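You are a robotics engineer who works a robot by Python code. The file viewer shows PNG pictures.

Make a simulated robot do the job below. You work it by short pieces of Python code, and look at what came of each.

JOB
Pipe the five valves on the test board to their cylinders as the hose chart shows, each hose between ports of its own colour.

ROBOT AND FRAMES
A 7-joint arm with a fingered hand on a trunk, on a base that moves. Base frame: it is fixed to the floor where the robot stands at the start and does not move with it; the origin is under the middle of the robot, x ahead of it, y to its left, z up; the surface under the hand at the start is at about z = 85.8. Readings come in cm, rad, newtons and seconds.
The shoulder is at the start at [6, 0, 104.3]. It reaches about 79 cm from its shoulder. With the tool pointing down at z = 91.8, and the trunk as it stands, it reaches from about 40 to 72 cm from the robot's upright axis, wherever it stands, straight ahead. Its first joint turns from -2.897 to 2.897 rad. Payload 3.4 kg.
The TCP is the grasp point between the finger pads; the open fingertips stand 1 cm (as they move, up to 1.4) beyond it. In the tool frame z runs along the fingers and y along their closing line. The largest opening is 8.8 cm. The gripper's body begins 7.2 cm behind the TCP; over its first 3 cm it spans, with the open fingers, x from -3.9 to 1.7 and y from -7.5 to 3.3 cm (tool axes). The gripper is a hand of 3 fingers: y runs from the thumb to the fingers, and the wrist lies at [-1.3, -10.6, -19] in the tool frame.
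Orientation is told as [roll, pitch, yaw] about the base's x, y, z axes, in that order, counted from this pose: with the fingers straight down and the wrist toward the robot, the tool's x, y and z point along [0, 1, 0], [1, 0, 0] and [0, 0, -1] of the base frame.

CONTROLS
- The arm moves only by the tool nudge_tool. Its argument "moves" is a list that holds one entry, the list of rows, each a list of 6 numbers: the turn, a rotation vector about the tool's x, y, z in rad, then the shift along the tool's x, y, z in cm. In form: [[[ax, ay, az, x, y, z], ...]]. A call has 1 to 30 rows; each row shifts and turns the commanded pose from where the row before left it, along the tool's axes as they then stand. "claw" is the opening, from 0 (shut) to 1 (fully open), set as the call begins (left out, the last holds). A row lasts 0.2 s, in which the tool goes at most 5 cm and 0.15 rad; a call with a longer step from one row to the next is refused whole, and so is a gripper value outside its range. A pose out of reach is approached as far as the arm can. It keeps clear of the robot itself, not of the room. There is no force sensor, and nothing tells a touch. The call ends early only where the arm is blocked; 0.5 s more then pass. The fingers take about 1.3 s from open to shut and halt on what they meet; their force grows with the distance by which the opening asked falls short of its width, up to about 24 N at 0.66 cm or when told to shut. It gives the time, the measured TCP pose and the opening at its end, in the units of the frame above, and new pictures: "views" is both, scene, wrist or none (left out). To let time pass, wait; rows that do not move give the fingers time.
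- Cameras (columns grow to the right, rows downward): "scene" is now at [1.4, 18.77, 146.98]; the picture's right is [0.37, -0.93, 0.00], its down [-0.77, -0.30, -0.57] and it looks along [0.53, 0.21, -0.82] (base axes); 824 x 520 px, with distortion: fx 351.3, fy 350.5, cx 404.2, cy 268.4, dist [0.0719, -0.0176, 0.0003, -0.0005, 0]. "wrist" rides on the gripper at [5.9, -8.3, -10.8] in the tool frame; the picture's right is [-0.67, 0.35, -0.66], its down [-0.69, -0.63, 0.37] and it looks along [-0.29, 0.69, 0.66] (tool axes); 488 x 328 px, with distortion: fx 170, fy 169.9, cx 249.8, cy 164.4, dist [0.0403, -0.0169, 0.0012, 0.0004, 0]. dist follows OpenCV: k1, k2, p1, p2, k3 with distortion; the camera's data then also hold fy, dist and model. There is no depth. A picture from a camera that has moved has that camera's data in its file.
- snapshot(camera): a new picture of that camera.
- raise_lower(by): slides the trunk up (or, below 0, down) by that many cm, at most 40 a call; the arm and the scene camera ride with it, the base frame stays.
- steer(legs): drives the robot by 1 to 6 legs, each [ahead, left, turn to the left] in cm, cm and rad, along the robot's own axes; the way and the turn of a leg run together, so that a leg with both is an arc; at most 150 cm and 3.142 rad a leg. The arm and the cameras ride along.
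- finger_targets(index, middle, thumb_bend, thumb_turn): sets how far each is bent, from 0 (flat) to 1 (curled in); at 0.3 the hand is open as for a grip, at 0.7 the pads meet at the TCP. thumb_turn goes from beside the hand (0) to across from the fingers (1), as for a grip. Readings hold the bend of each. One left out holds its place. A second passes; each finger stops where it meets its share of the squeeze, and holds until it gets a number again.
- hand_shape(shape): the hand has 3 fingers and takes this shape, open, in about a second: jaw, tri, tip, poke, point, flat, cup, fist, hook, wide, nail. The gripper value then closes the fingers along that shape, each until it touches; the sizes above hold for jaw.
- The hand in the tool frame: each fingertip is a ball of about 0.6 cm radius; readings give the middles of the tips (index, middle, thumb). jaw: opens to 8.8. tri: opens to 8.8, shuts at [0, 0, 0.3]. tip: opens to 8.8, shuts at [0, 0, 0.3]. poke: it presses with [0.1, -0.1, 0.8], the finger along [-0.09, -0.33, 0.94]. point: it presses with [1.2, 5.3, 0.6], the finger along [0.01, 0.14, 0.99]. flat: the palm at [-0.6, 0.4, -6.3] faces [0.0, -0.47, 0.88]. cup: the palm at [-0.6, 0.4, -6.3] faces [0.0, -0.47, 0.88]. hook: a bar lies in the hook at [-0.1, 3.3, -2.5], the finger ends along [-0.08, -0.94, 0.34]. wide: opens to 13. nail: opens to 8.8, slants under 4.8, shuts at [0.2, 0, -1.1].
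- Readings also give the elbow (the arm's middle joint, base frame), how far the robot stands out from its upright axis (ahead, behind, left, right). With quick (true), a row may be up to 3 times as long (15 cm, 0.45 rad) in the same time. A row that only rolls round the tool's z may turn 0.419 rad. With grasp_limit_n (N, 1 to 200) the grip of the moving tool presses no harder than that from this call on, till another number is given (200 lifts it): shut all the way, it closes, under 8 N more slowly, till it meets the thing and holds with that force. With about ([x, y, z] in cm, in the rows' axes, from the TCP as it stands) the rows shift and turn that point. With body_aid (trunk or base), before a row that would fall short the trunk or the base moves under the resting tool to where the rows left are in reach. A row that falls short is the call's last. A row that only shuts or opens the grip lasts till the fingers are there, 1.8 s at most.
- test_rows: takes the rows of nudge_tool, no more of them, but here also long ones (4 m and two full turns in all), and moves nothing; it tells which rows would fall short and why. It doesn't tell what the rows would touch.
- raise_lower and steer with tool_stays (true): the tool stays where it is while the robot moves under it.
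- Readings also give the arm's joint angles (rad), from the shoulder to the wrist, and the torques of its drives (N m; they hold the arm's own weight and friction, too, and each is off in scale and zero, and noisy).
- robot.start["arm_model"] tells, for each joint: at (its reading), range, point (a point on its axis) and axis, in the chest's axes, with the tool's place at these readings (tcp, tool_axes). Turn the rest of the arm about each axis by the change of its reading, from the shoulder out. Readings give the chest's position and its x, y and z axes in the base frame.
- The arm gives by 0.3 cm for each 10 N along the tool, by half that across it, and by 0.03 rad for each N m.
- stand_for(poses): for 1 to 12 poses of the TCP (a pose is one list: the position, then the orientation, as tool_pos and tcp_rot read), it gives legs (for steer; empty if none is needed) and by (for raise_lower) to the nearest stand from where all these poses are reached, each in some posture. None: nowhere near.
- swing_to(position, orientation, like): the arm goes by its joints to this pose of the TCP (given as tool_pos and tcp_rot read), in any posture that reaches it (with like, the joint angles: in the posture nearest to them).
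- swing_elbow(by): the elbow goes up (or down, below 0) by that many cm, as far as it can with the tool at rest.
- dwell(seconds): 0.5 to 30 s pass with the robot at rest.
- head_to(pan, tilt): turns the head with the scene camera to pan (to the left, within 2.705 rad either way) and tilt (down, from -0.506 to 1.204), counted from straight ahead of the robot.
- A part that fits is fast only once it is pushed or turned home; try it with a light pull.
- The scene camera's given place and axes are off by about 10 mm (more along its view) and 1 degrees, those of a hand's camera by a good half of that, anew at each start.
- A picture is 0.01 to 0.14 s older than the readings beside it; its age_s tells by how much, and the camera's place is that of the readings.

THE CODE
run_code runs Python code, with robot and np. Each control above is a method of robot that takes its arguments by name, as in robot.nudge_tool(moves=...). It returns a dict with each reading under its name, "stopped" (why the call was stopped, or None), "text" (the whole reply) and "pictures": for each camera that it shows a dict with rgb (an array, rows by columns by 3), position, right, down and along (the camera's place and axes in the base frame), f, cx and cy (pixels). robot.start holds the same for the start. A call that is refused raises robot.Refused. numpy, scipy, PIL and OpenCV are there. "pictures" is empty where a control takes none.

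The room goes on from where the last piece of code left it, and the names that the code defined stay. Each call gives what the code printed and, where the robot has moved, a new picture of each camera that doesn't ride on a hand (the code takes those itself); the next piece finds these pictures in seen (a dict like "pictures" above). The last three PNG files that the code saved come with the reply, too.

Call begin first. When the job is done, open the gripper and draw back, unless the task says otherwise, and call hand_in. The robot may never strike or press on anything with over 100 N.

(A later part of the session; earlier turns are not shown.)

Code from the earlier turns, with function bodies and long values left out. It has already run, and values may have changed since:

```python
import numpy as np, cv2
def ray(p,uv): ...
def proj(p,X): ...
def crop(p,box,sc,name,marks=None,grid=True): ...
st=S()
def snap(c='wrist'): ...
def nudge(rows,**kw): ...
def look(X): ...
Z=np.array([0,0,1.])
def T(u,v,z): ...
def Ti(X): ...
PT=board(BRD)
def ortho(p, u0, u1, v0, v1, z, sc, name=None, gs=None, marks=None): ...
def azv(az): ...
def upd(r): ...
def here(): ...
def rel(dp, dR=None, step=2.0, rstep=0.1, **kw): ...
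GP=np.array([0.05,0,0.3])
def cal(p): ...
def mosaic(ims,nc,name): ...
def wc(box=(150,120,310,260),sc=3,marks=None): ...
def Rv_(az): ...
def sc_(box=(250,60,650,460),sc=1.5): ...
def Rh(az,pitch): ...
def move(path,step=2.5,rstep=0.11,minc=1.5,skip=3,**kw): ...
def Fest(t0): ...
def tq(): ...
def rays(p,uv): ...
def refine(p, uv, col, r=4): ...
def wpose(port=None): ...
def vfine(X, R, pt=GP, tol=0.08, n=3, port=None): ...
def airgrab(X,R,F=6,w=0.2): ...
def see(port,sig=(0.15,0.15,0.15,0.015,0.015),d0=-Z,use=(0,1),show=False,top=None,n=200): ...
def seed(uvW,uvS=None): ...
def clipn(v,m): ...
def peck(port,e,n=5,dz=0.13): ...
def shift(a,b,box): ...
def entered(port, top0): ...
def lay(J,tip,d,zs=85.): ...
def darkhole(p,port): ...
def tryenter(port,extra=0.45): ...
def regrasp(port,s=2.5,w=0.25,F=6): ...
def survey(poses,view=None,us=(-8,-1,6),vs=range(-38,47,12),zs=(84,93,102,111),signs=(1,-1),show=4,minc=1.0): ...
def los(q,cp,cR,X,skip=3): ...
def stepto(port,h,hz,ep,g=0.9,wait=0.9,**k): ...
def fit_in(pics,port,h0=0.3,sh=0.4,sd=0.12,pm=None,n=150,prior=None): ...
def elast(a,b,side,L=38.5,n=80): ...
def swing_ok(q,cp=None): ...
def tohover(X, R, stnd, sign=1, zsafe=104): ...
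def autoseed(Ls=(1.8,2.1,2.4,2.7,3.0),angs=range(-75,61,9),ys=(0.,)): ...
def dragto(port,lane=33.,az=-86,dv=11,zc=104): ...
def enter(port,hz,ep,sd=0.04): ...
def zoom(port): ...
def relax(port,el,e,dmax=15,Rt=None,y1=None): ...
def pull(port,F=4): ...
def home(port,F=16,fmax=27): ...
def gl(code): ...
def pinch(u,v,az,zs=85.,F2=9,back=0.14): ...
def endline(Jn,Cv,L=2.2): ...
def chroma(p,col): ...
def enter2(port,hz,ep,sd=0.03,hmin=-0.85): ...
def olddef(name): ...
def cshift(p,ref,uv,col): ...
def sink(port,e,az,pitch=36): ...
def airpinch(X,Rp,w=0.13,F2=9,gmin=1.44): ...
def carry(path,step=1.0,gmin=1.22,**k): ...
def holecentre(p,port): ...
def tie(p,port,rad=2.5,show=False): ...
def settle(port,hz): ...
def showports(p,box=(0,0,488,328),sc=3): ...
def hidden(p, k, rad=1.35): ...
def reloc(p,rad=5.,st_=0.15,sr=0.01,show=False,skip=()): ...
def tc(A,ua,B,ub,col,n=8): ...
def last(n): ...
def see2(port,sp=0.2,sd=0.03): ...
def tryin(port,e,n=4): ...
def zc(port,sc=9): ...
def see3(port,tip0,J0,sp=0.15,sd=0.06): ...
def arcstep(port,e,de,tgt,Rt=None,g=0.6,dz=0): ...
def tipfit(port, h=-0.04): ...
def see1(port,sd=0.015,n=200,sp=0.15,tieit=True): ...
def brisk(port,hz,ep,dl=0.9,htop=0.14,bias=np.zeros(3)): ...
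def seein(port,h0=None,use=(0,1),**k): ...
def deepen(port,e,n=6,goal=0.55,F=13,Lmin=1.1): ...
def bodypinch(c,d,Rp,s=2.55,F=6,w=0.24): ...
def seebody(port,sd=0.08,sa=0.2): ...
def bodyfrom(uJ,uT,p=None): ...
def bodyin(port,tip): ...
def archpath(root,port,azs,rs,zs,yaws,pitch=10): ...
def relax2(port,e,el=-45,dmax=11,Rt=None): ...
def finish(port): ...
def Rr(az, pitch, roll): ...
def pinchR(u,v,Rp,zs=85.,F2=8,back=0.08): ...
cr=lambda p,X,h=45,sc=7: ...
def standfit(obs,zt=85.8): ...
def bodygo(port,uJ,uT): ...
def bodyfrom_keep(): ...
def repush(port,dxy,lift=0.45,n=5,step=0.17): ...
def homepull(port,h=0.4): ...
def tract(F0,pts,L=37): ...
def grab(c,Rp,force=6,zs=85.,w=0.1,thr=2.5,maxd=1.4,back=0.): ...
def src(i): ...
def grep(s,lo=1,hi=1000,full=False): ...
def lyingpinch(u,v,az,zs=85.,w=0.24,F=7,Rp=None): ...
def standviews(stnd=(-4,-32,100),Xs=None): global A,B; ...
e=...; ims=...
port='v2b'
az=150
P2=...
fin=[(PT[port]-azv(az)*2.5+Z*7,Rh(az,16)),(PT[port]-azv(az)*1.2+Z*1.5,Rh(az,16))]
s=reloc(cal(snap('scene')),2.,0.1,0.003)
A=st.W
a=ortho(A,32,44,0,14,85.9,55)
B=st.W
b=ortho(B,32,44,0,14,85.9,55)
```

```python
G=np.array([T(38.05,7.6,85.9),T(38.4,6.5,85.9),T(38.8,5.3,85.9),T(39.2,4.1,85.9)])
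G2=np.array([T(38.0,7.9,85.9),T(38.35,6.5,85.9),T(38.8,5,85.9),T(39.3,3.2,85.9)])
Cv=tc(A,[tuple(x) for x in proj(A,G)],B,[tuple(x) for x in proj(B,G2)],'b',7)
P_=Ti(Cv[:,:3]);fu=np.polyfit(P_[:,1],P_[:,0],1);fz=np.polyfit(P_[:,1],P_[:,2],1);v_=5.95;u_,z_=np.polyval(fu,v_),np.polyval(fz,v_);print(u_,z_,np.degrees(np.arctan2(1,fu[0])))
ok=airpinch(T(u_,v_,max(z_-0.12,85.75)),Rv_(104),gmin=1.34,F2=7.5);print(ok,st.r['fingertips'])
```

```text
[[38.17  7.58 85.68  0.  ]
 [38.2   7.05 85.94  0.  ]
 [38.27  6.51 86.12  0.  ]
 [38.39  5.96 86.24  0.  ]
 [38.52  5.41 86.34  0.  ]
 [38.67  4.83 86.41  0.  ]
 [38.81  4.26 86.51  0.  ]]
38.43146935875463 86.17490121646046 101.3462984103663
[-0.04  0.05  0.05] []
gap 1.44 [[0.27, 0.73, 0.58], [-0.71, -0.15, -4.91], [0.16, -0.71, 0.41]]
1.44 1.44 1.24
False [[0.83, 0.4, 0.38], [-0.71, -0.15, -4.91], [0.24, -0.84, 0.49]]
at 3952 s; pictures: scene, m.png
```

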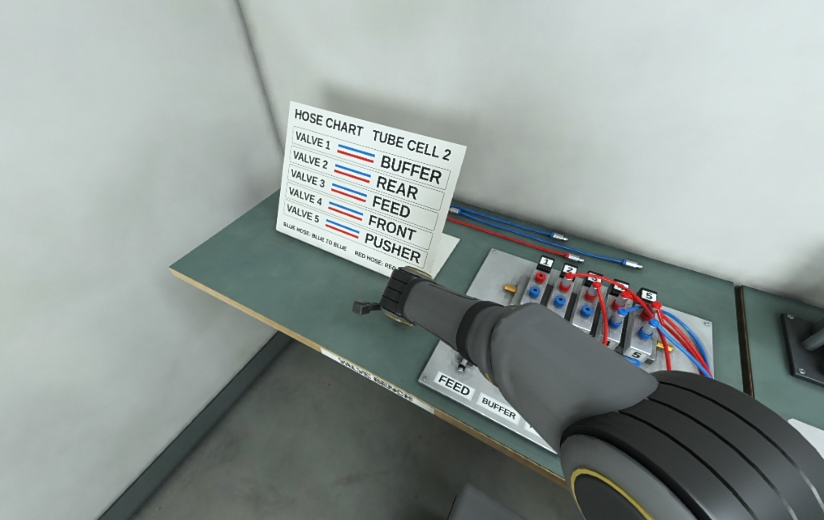

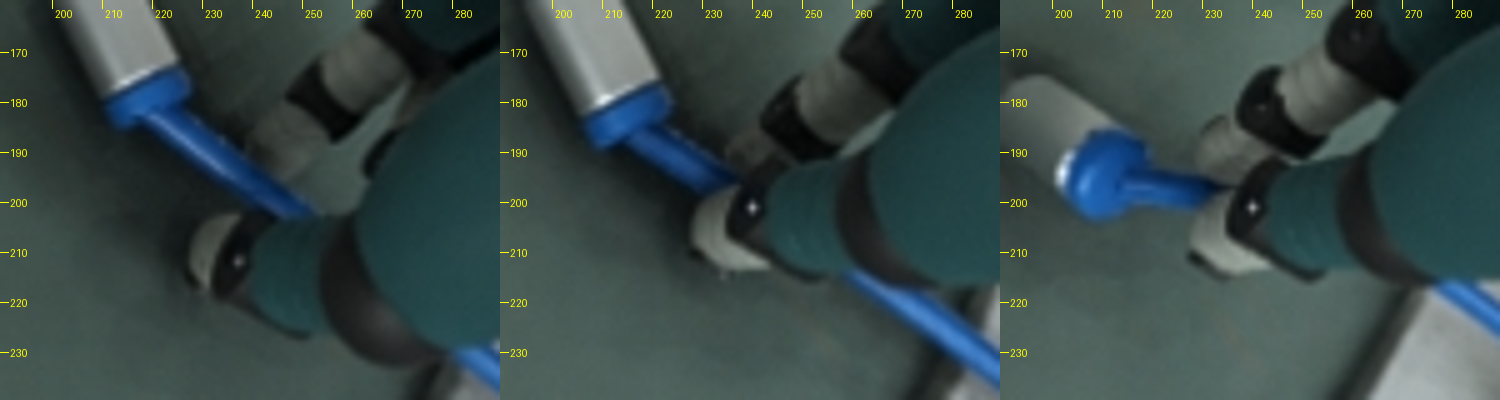

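```python
rel(-Z*2.2,step=0.5);nudge([[0]*6]*3,claw=0.16,grasp_limit_n=200);upd(robot.dwell(seconds=0.8));print(st.r['fingertips']);rel(Z*2.5,step=0.8)
move([(T(38,5.0,91.5),Rv_(103))],minc=-1);wpose();A=st.W;a=ortho(A,32,44,0,14,86.1,55)
move([(T(41.5,3.0,92),Rv_(103))],minc=-1);wpose();B=st.W;b=ortho(B,32,44,0,14,86.1,55);mosaic([a,b],2,'m.png');print(list(A['m']),list(B['m']))
```

```text
[[-0.01, 1.34, 0.26], [-0.7, -0.32, -3.91], [0.0, -1.41, 0.26]]
['c1b', 'c2b'] ['c1b', 'c2b']
at 3960 s; pictures: scene, m.png
```

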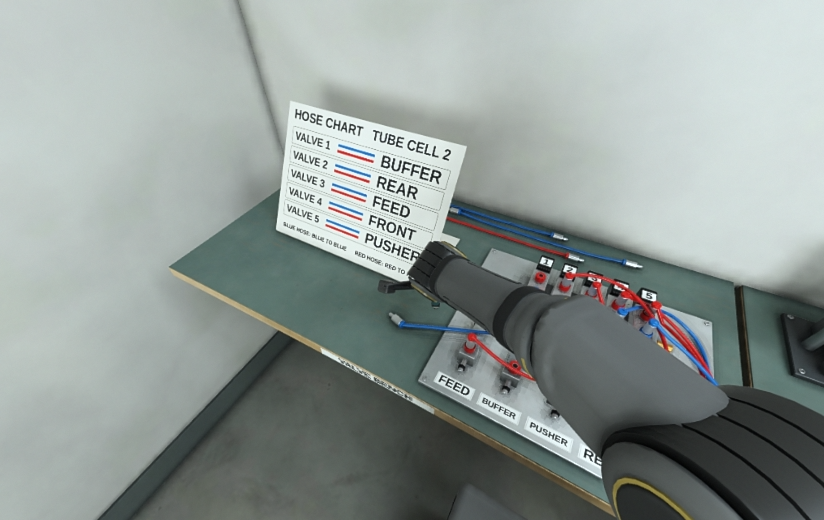

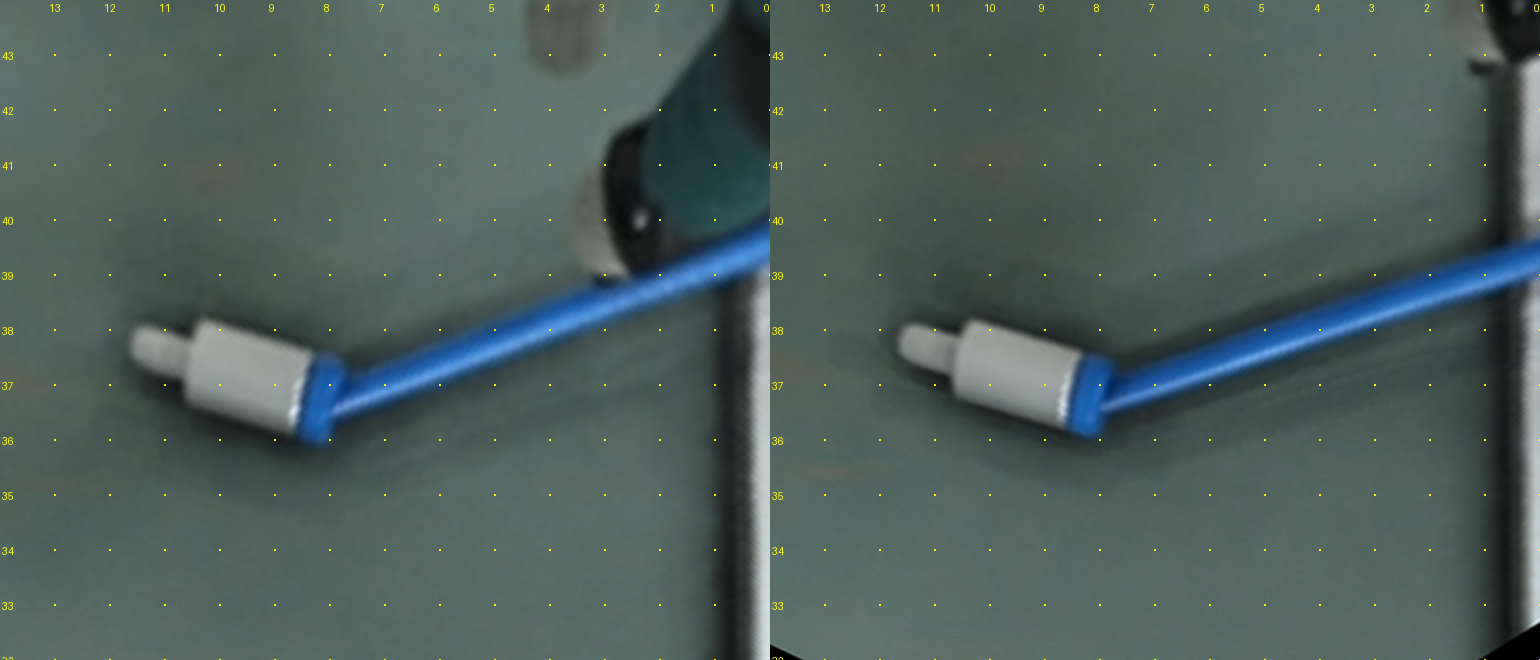

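```python
def hosefit(G,G2,col,v_,axis=1):
    Cv=tc(A,[tuple(x) for x in proj(A,np.array([T(*g) for g in G]))],B,[tuple(x) for x in proj(B,np.array([T(*g) for g in G2]))],col,7)
    P_=Ti(Cv[1:,:3]);fu=np.polyfit(P_[:,axis],P_[:,1-axis],1);fz=np.polyfit(P_[:,axis],P_[:,2],1);u_,z_=np.polyval(fu,v_),np.polyval(fz,v_);print(u_,z_,np.degrees(np.arctan2(1,fu[0])));return u_,z_
u_,z_=hosefit([(36.85,7.4,86.1),(37.3,6.3,86.1),(37.75,5.2,86.1),(38.2,4,86.1)],[(36.8,7.7,86.1),(37.25,6.3,86.1),(37.7,5,86.1),(38.3,3.2,86.1)],'b',5.75)
ok=airpinch(T(u_,5.75,max(z_-0.12,85.75)),Rv_(113),gmin=1.34,F2=7);print(ok,st.r['fingertips'])
```

```text
[[37.02  7.39 85.78  0.  ]
 [37.14  6.85 85.92  0.  ]
 [37.28  6.31 86.04  0.  ]
 [37.43  5.77 86.16  0.  ]
 [37.58  5.22 86.28  0.  ]
 [37.73  4.67 86.43  0.  ]
 [37.89  4.1  86.54  0.  ]]
37.43497514025507 86.16858520464702 105.29466929904079
[ 0.08 -0.02 -0.1 ] []
gap 1.39 [[0.14, 0.58, 0.46], [-0.71, -0.31, -4.78], [0.05, -0.81, 0.43]]
1.3900000000000001 1.3900000000000001 1.46
True [[-0.01, 0.7, 0.47], [-0.69, -0.17, -4.88], [-0.14, -0.76, 0.39]]
at 3971 s; pictures: scene, m.png
```

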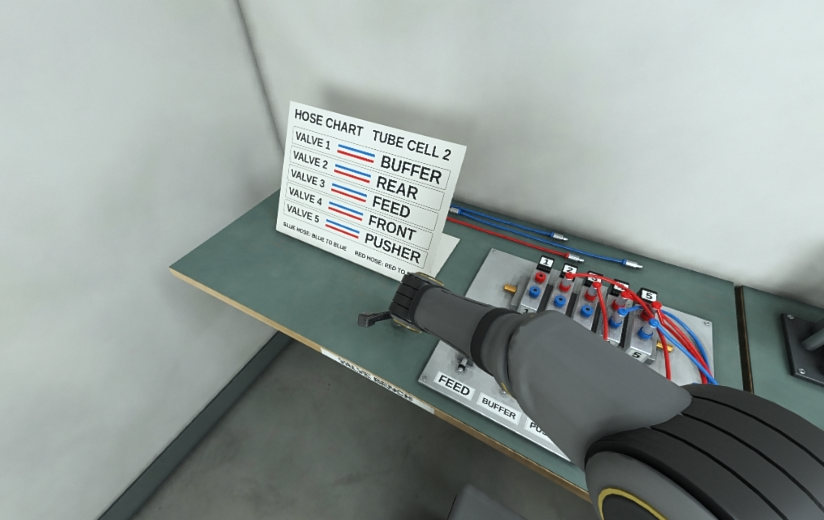

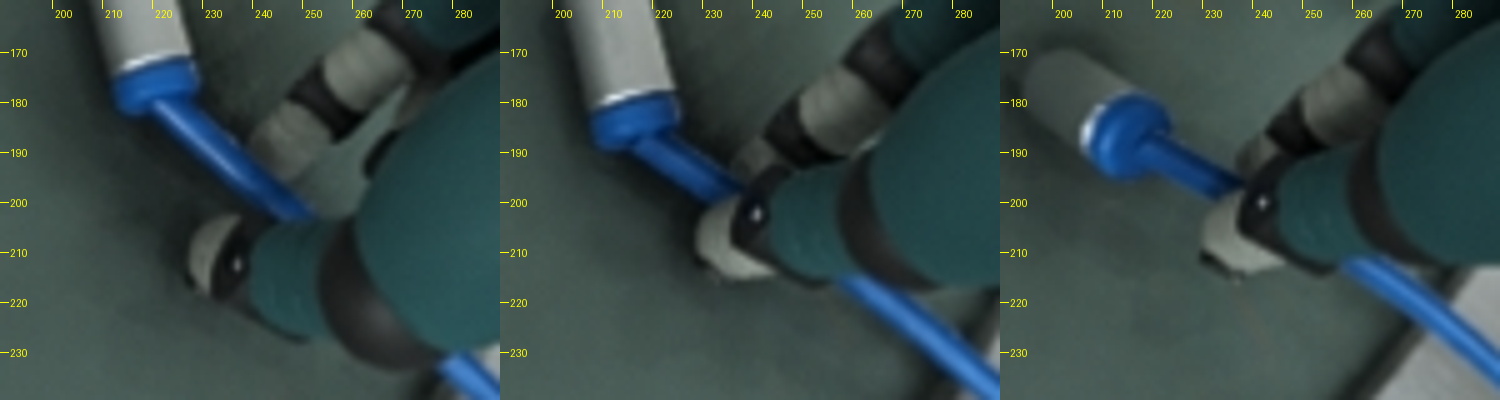

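```python
ims[:]=[];P2[0]=(T(38,4,92),Rv_(110));P2[1]=(T(41,-1,101),Rh(112,8));P2[2]=(T(45,-9,109),Rh(120,10))
look(T(48,-20,96))
ok=carry(P2[:4],step=1.1,minc=0.2,gmin=1.3);ims.append(sc_((260,100,600,400),1.9));ims.append(wc((100,90,400,328),2.1))
if ok: ok=carry(P2[4:],step=1.0,minc=0.2,gmin=1.3);ims.append(sc_((260,100,600,400),1.9));ims.append(wc((100,90,400,328),2.1))
mosaic(ims,2,'m.png');print(st.r['fingertips'])
```

```text
1.38 1.24 GRIP WEAK at [ 41.  -1. 101.]
[[0.11, 0.66, 0.55], [-0.69, -0.17, -4.88], [0.0, -0.58, 0.38]]
at 3977 s; pictures: scene, m.png
```

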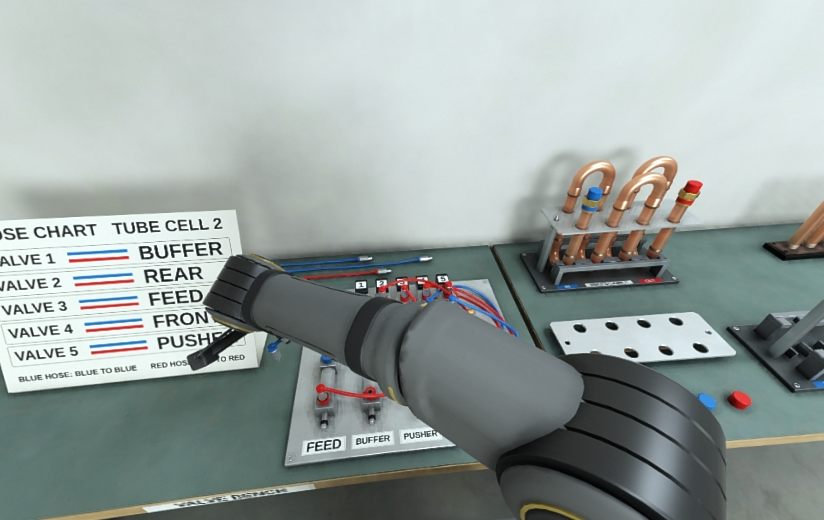

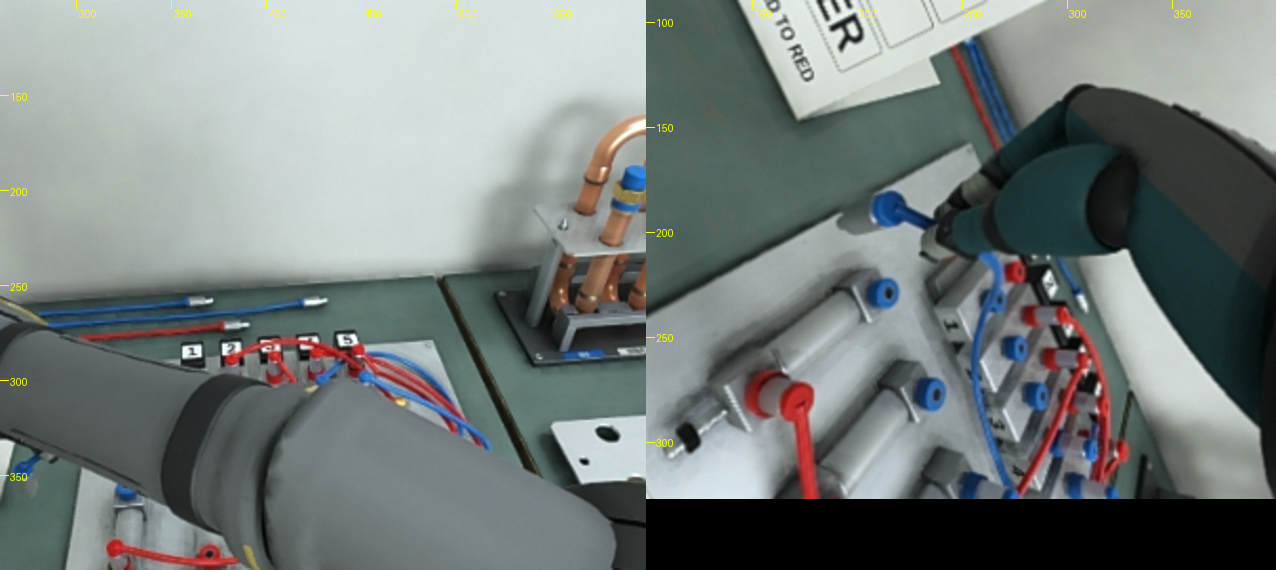

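```python
def tpix(p,X):  # tool-frame point to wrist pixel
    return proj(st.wp,st.fp+st.fR@np.array(X,float))
here();ft=np.array(st.r['fingertips']);Pc=(ft[0]+ft[2])/2;print(GP,Pc)
mk=np.array([tpix(0,Pc+[x,0,z]) for z in (0,) for x in (-3,-2,-1,0,0.5,1,1.5,2,2.2)]+[tpix(0,ft[0]),tpix(0,ft[2])]+[tpix(0,Pc+[1,0,z]) for z in (-0.5,0.5)])
crop(st.wp,(200,170,280,230),14,'m.png',marks=mk);print(mk.round(1))
```

```text
[0.05 0.   0.3 ] [0.055 0.04  0.465]
[[261.4 218.4]
 [254.2 211.8]
 [246.8 205. ]
 [239.  198. ]
 [235.1 194.4]
 [231.  190.7]
 [226.9 187. ]
 [222.7 183.2]
 [221.  181.6]
 [240.7 192.6]
 [237.2 203.8]
 [234.5 189.1]
 [227.7 192.3]]
at 3978 s; pictures: m.png
```

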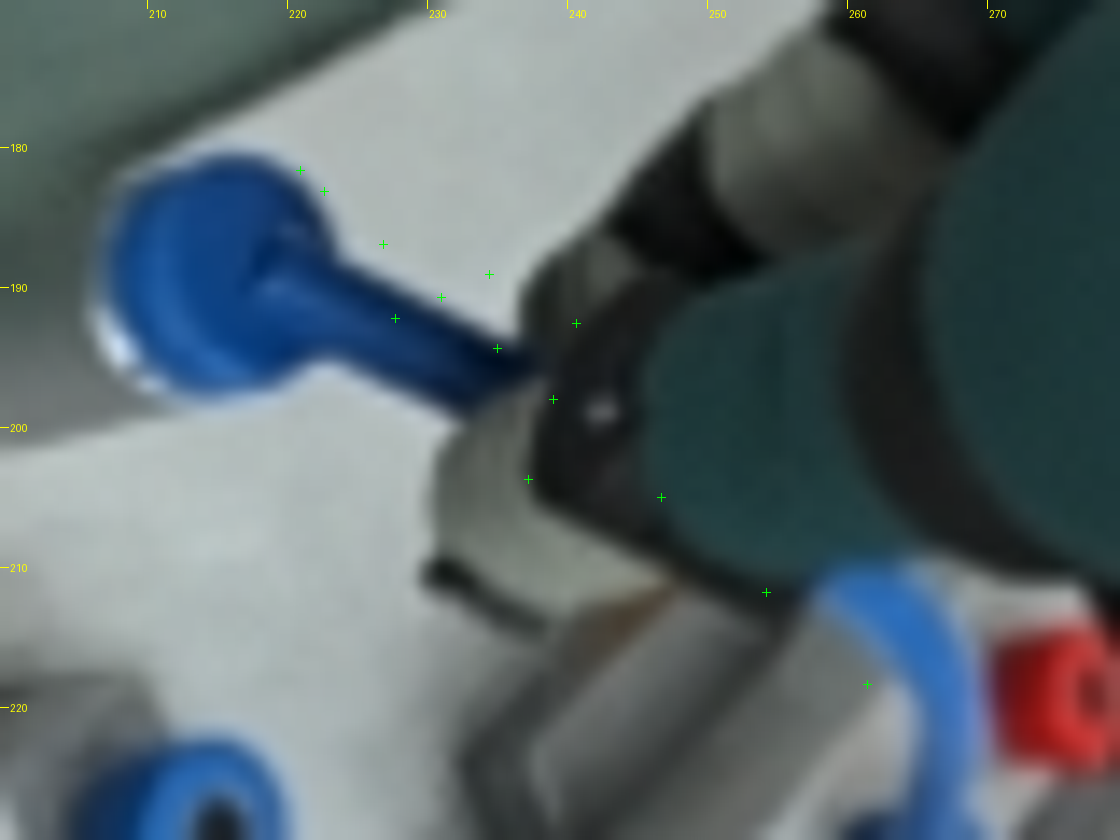

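```python
ims[:]=[]
ok=carry([(T(41.5,-1.5,102),Rh(134,8))],step=0.8,minc=0.2,gmin=1.1);upd(robot.dwell(seconds=0.6));ims.append(wc((200,170,280,230),8));ims.append(wc((100,90,400,328),2.1));print(st.r['fingertips'])
mosaic(ims,2,'m.png')
```

```text
1.38 
[[0.14, 0.8, 0.58], [-0.69, -0.17, -4.88], [0.0, -0.58, 0.38]]
at 3981 s; pictures: scene, m.png
```

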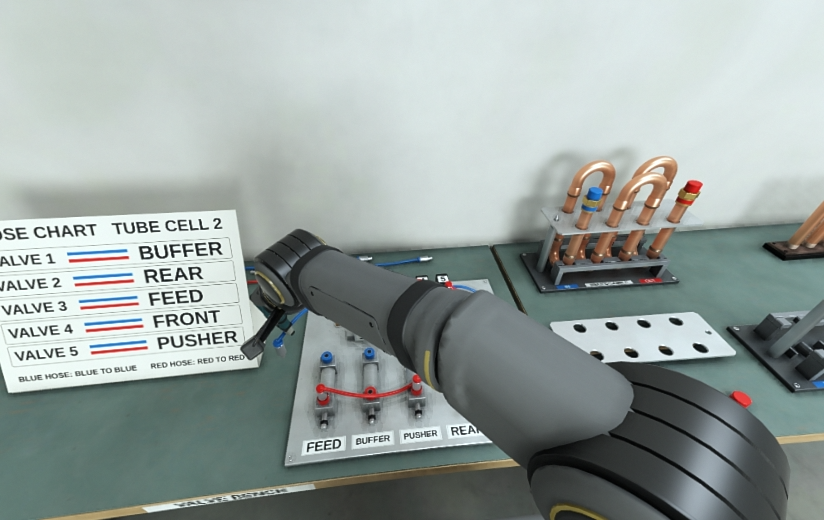

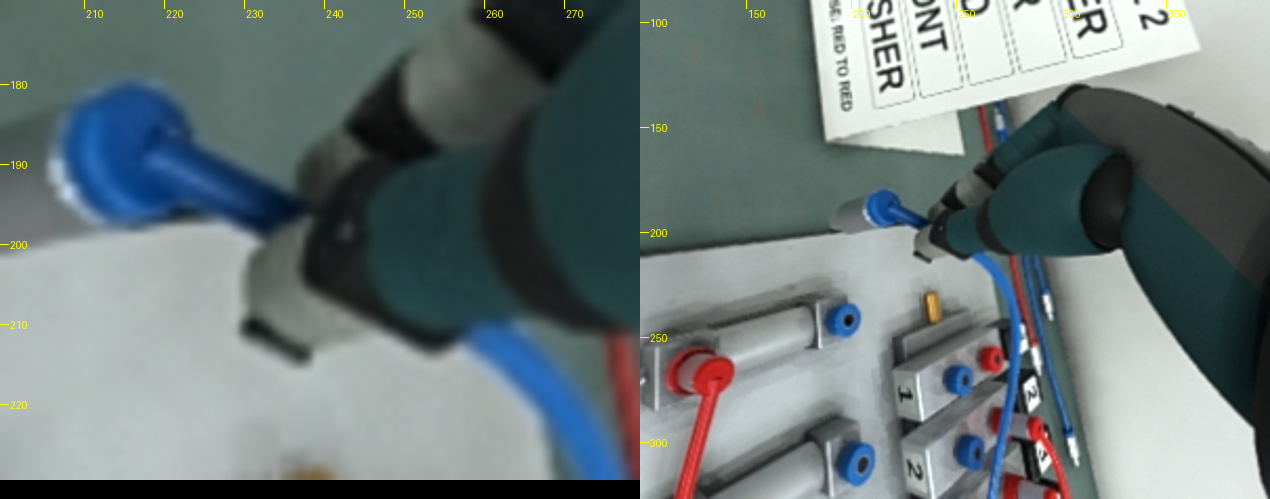

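```python
ims[:]=[]
ok=carry([(T(45,-8,109),Rh(132,10)),(T(50,-16,114),Rh(135,10))],step=1.1,minc=0.2,gmin=1.15);ims.append(wc((200,170,280,230),8));ims.append(wc((100,90,400,328),2.1));ims.append(sc_((260,100,600,400),1.7))
if ok: ok=carry([(T(54,-19,111),Rh(140,12)),(T(54.5,-18.5,104),Rh(140,14))],step=1.0,minc=0.2,gmin=1.15);ims.append(wc((200,170,280,230),8));ims.append(wc((100,90,400,328),2.1));ims.append(sc_((260,100,600,400),1.7))
mosaic(ims,3,'m.png');print(st.r['fingertips'])
```

```text
1.38 1.38 
1.38 1.38 
[[0.14, 0.8, 0.58], [-0.69, -0.17, -4.88], [0.0, -0.58, 0.38]]
at 3992 s; pictures: scene, m.png
```

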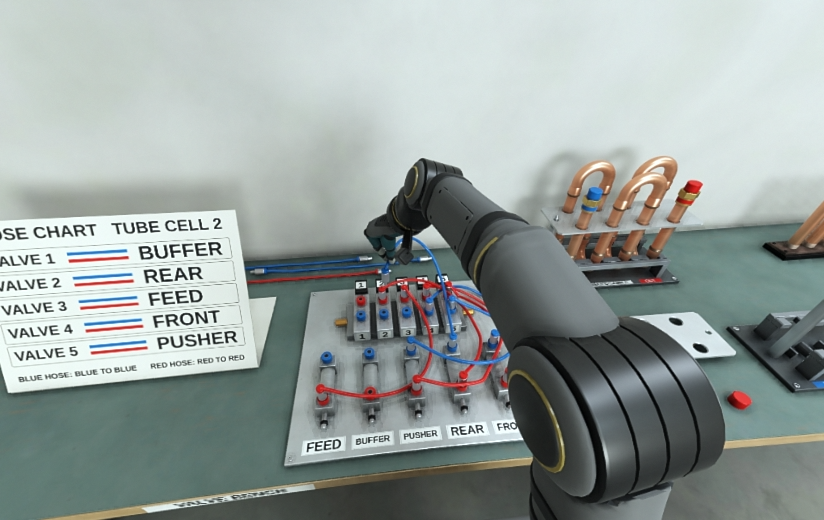

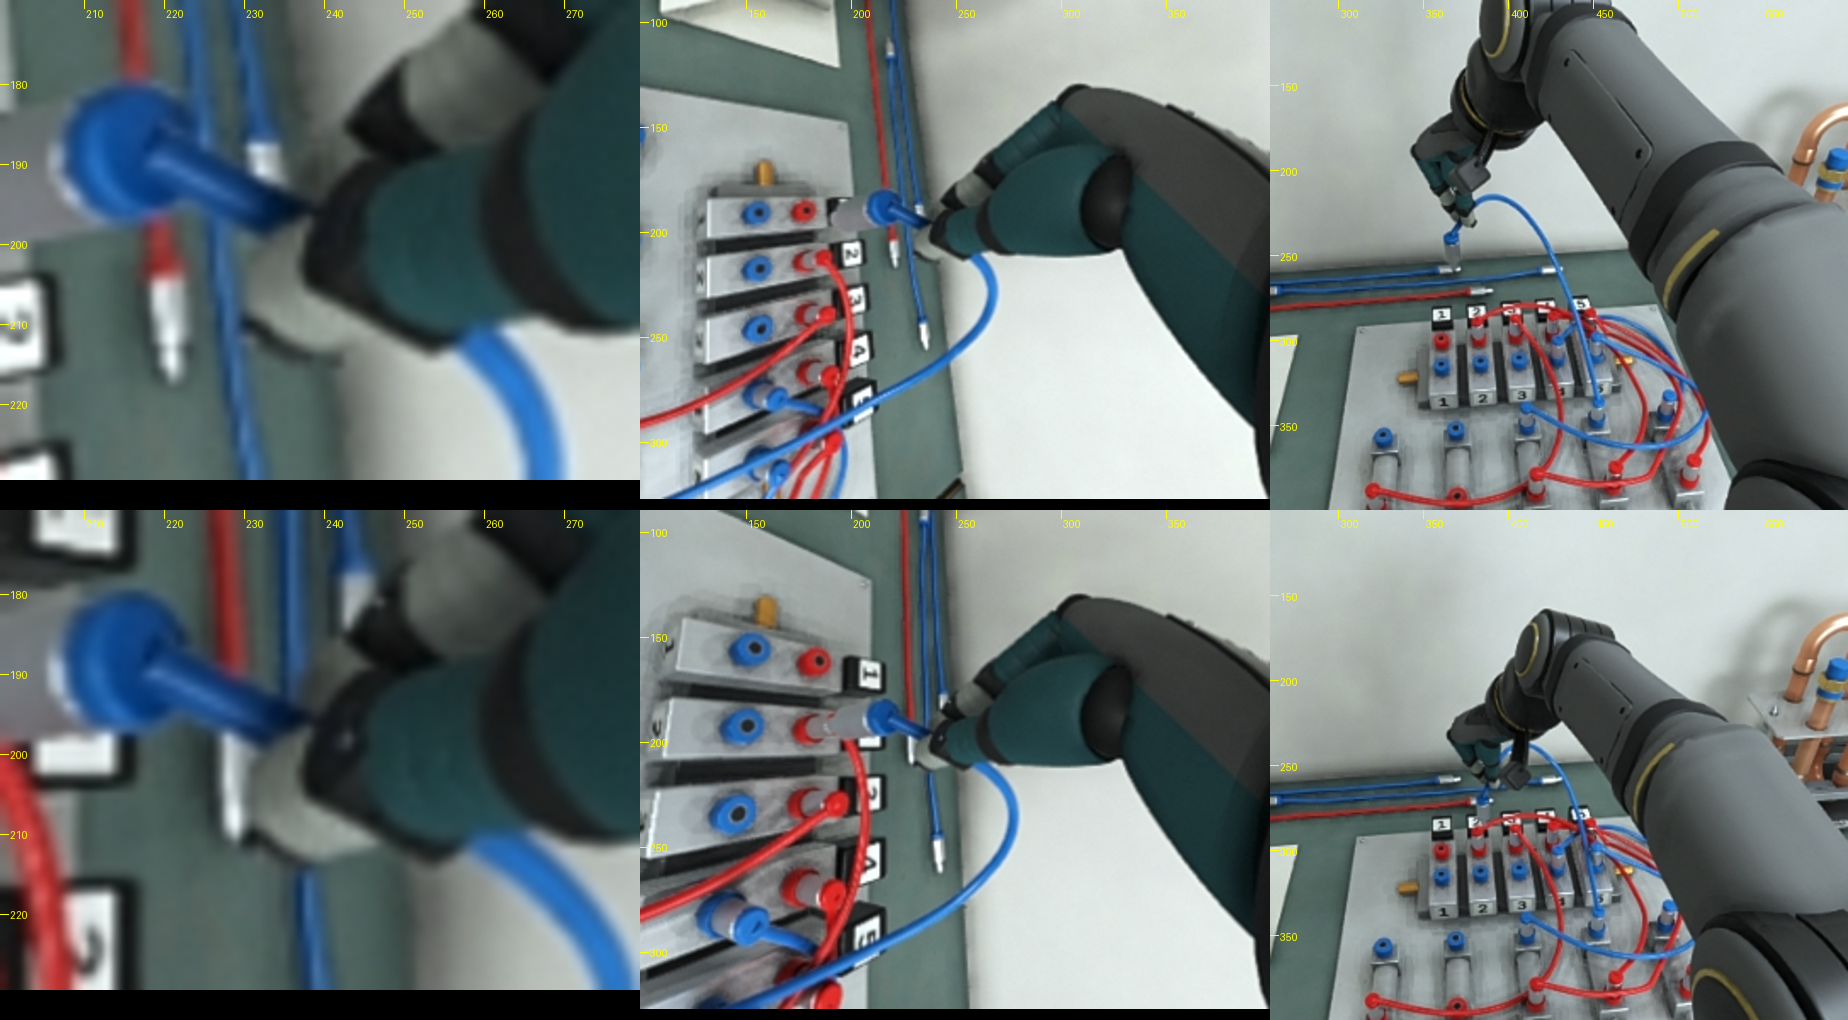

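```python
ims[:]=[];az=135
ok=carry([(PT[port]-azv(az)*2.5-azv(225)*0.7+Z*7.2,Rh(az,16))],step=0.8,minc=0.2,gmin=1.15);upd(robot.dwell(seconds=0.8));ims.append(sc_((320,200,500,380),3));ims.append(wc((100,90,400,328),2.1))
st.tb.pop(port,None);st.held=True;st.Lp=None;wpose(port);autoseed(ys=(-1,-0.5,0));st.y0=float(st.top[1]);hz,ep=see1(port,sd=0.03);ims+=st.ims;print(holecentre(st.W,port),st.r['fingertips'],st.q.round(2))
e=see2(port,0.25,0.03);ims+=st.ims
mosaic(ims,3,'m.png')
```

```text
1.38 
seed [ 1.02 -0.37 -1.38] sc 5.4 L 1.98
h 4.31 plane err [ 4.55 -0.43] d [-0.03 -0.02] sc 5.3 top [ 1.   -0.37 -1.42] yfree -0.22
(array([-0.065, -0.055]), np.float64(0.20775967836380005)) [[0.14, 0.8, 0.58], [-0.69, -0.17, -4.88], [0.0, -0.58, 0.38]] [-0.42  0.14 -0.21  1.76  0.32  0.58 -0.87]
stereo tip [ 1.01 -0.42  3.92] d [0.02 0.04] sc 5.2 top [ 1.07 -0.41 -1.03]
at 3996 s; pictures: scene, m.png
```

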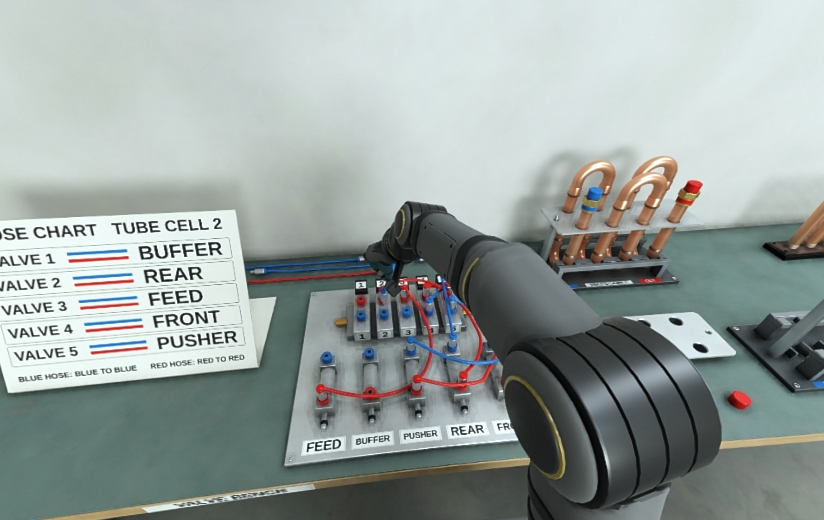

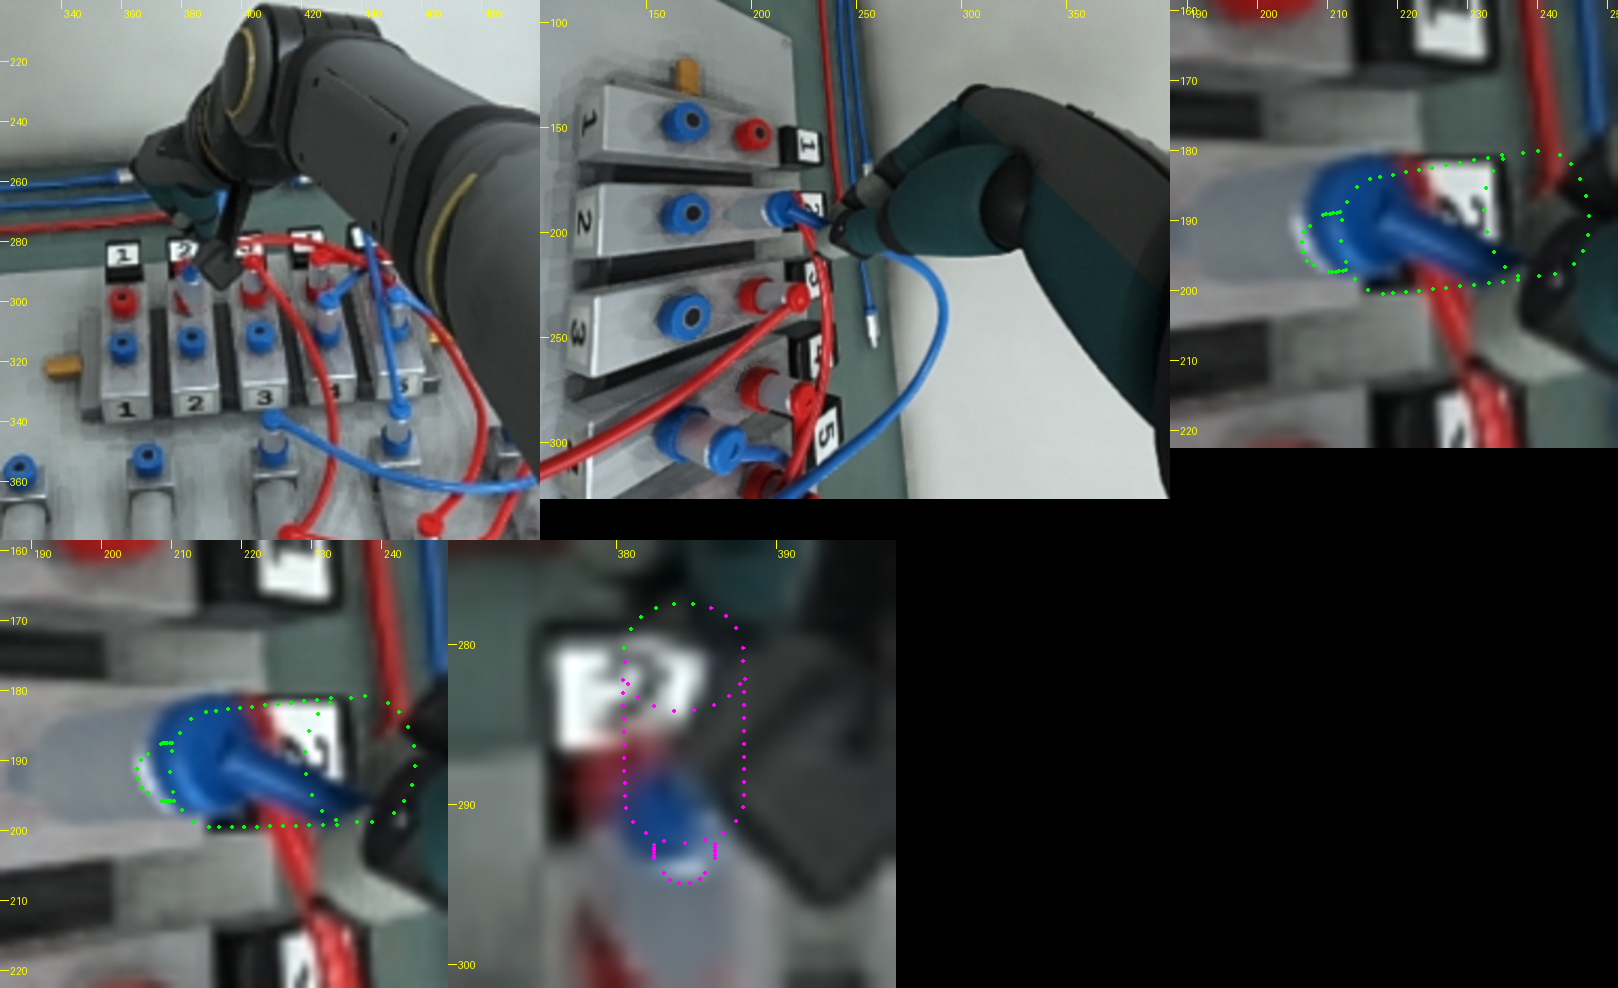

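```python
def seedpix(uv,y0=-0.5):
    o,r=ray(st.W,np.array(uv,float));s=(y0-(o-st.tp)@st.tR[:,1])/(r@st.tR[:,1]);st.top=st.tR.T@(o+s*r-st.tp);st.y0=y0;print('seed',st.top.round(2))
ims[:]=[];wpose(port);seedpix((216.5,188.5),-0.55);hz,ep=see1(port,sd=0.03);ims+=st.ims;st.tb[port]=np.array([-0.06,-0.05])
hz,ep=stepto(port,1.8,hz,ep,g=1.0,wait=1.0,sd=0.03)
e=see2(port,0.25,0.03);ims+=st.ims;mosaic(ims,4,'m.png')
```

```text
seed [ 2.16 -0.55  0.77]
h 1.97 plane err [ 1.79 -0.16] d [-0.01  0.01] sc 4.5 top [ 2.07 -0.55  0.7 ] yfree -0.52
h 1.77 plane err [ 0.06 -0.05] d [-0.01  0.02] sc 5.9 top [ 2.06 -0.55  0.77] yfree -0.51
stereo tip [-1.1  -0.14  1.6 ] d [-0.02  0.01] sc 6.2 top [ 2.02 -0.44  0.95]
at 4000 s; pictures: scene, m.png
```

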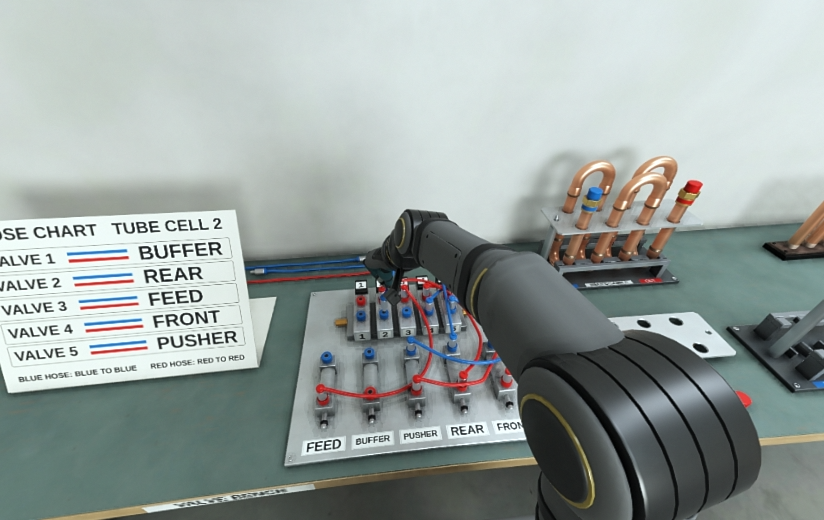

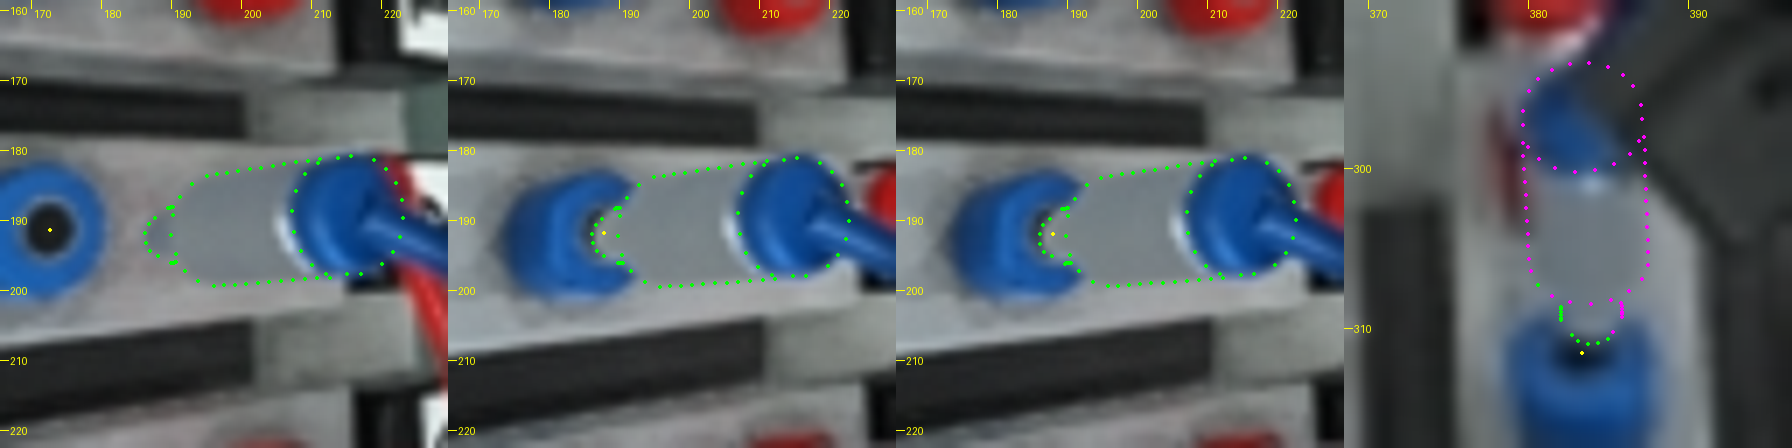

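```python
st.y0=-0.48;hz,ep=see1(port,sd=0.03);hz,ep=stepto(port,1.0,hz,ep,g=1.0,wait=1.0,sd=0.03);hz,sh=enter2(port,hz,ep,hmin=-0.9);ims0=list(ims);e=settle(port,hz);mosaic(ims0+[zc(port,7.5)]+st.ims,5,'m.png');st.held=False;seein(port,0.15,sh=0.2,sd=0.06);st.held=True
ft=np.array(st.r['fingertips']);print(np.linalg.norm(st.top-(ft[0]+ft[2])/2))
```

```text
h 1.67 plane err [ 0.04 -0.05] d [-0.02  0.02] sc 5.8 top [ 2.02 -0.48  0.87] yfree -0.42
h 1.14 plane err [0.08 0.05] d [-0.02 -0.01] sc 5.7 top [ 2.1  -0.48  0.79] yfree -0.45
h 0.76 plane err [-0.11 -0.02] d [-0.03  0.  ] sc 5.6 top [ 2.05 -0.48  0.84] yfree -0.46
h 0.55 plane err [0.04 0.05] d [-0.02  0.01] sc 5.6 top [ 2.04 -0.48  0.9 ] yfree -0.55
(0.58, [0.02, 0.05], [0.0, 0.0])
(0.34, [-0.04, -0.03], [-0.0, 0.0])
(0.2, [0.05, 0.02], [0.0, -0.0])
(0.04, [0.01, -0.03], [-0.0, 0.0])
(-0.15, [-0.0, 0.0], [-0.1, 0.0])
(-0.28, [0.09, -0.01], [-0.3, 0.1])
(-0.45, [-0.06, 0.04], [0.7, -0.3])
(-0.59, [-0.05, -0.02], [1.6, -0.4])
dark 0.00
depth 0.28 top off [ 0.22 -0.09] tool top [ 1.98 -0.61  0.28] pinch-J [ 1.75 -0.88  0.51] gap 1.38 sc 213 dark 0.00
y0 -0.60
depth 0.25 top off [ 0.19 -0.07] tool top [ 2.   -0.62  0.24] pinch-J [ 1.77 -0.89  0.48] gap 1.38 sc 212 dark 0.00
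2.0718263413398166
at 4021 s; pictures: scene, m.png
```

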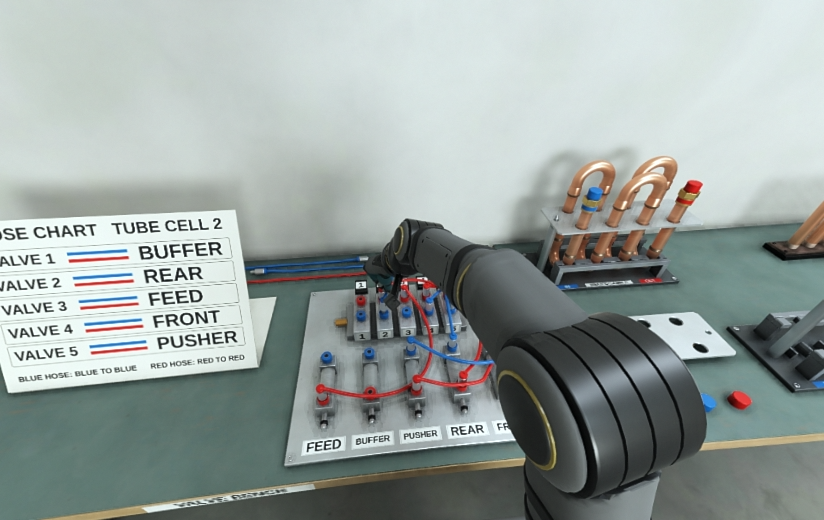

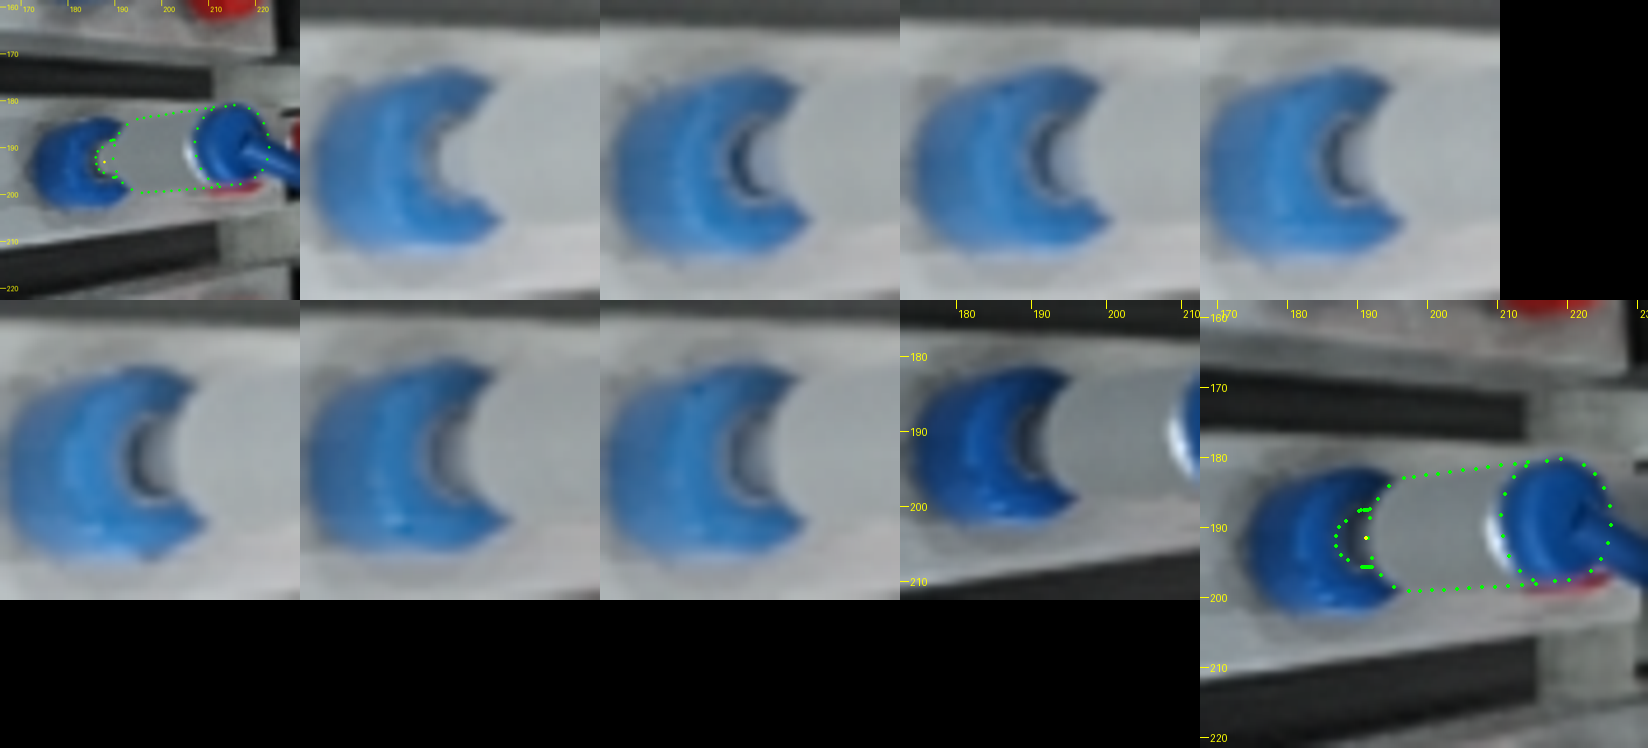

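```python
ims[:]=[];st.Lp=2.08;st.t0=tq();e=seein(port,0.25,sh=0.08,sd=0.06);e,ok=relax2(port,e,-42);print(ok,st.r['fingertips'])
if ok: e=deepen(port,e,n=4,F=10,Lmin=1.15)
st.held=False;seein(port,st.h,sh=0.25,sd=0.1);ims+=st.ims;st.held=True
mosaic(ims,5,'m.png')
```

```text
depth 0.29 top off [ 0.2  -0.08] tool top [ 1.98 -0.61  0.27] pinch-J [ 1.75 -0.89  0.5 ] gap 1.38 sc 211 dark 0.00
depth 0.30 top off [0.13 0.03] tool top [ 1.92 -0.62 -0.03] pinch-J [ 1.78 -0.89  0.18] gap 1.26 sc 216 dark 0.00
depth 0.32 top off [0.07 0.01] tool top [ 1.79 -0.57 -0.41] pinch-J [ 1.72 -0.91 -0.2 ] gap 1.26 sc 215 dark 0.00
depth 0.36 top off [-0.02  0.04] tool top [ 1.66 -0.54 -0.65] pinch-J [ 1.66 -0.89 -0.48] gap 1.26 sc 211 dark 0.00
depth 0.37 top off [-0.07  0.06] tool top [ 1.5  -0.5  -0.94] pinch-J [ 1.58 -0.86 -0.8 ] gap 1.26 sc 210 dark 0.00
depth 0.43 top off [-0.08  0.04] tool top [ 1.34 -0.42 -1.1 ] pinch-J [ 1.45 -0.84 -0.99] gap 1.26 sc 207 dark 0.00
depth 0.47 top off [-0.01  0.27] tool top [ 1.28 -0.25 -1.26] pinch-J [ 1.33 -0.95 -1.17] gap 1.36 sc 222 dark 0.00
depth 0.49 top off [0.05 0.28] tool top [ 1.17 -0.08 -1.38] pinch-J [ 1.16 -1.02 -1.31] gap 1.36 sc 221 dark 0.00
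True [[0.15, 0.78, 0.54], [-0.69, -0.17, -4.88], [0.0, -0.58, 0.38]]
F [-1.3 -0.6  8. ] depth 0.69 top off [-0.01  0.13] tool top [ 1.01  0.04 -1.54] pinch-J [ 0.99 -1.02 -1.5 ] gap 1.27 sc 216 dark 0.00
depth 0.65 top off [-0.05  0.14] tool top [ 1.03  0.01 -1.57] pinch-J [ 1.03 -1.02 -1.53] gap 1.27 sc 210 dark 0.00
at 4029 s; pictures: scene, m.png
```

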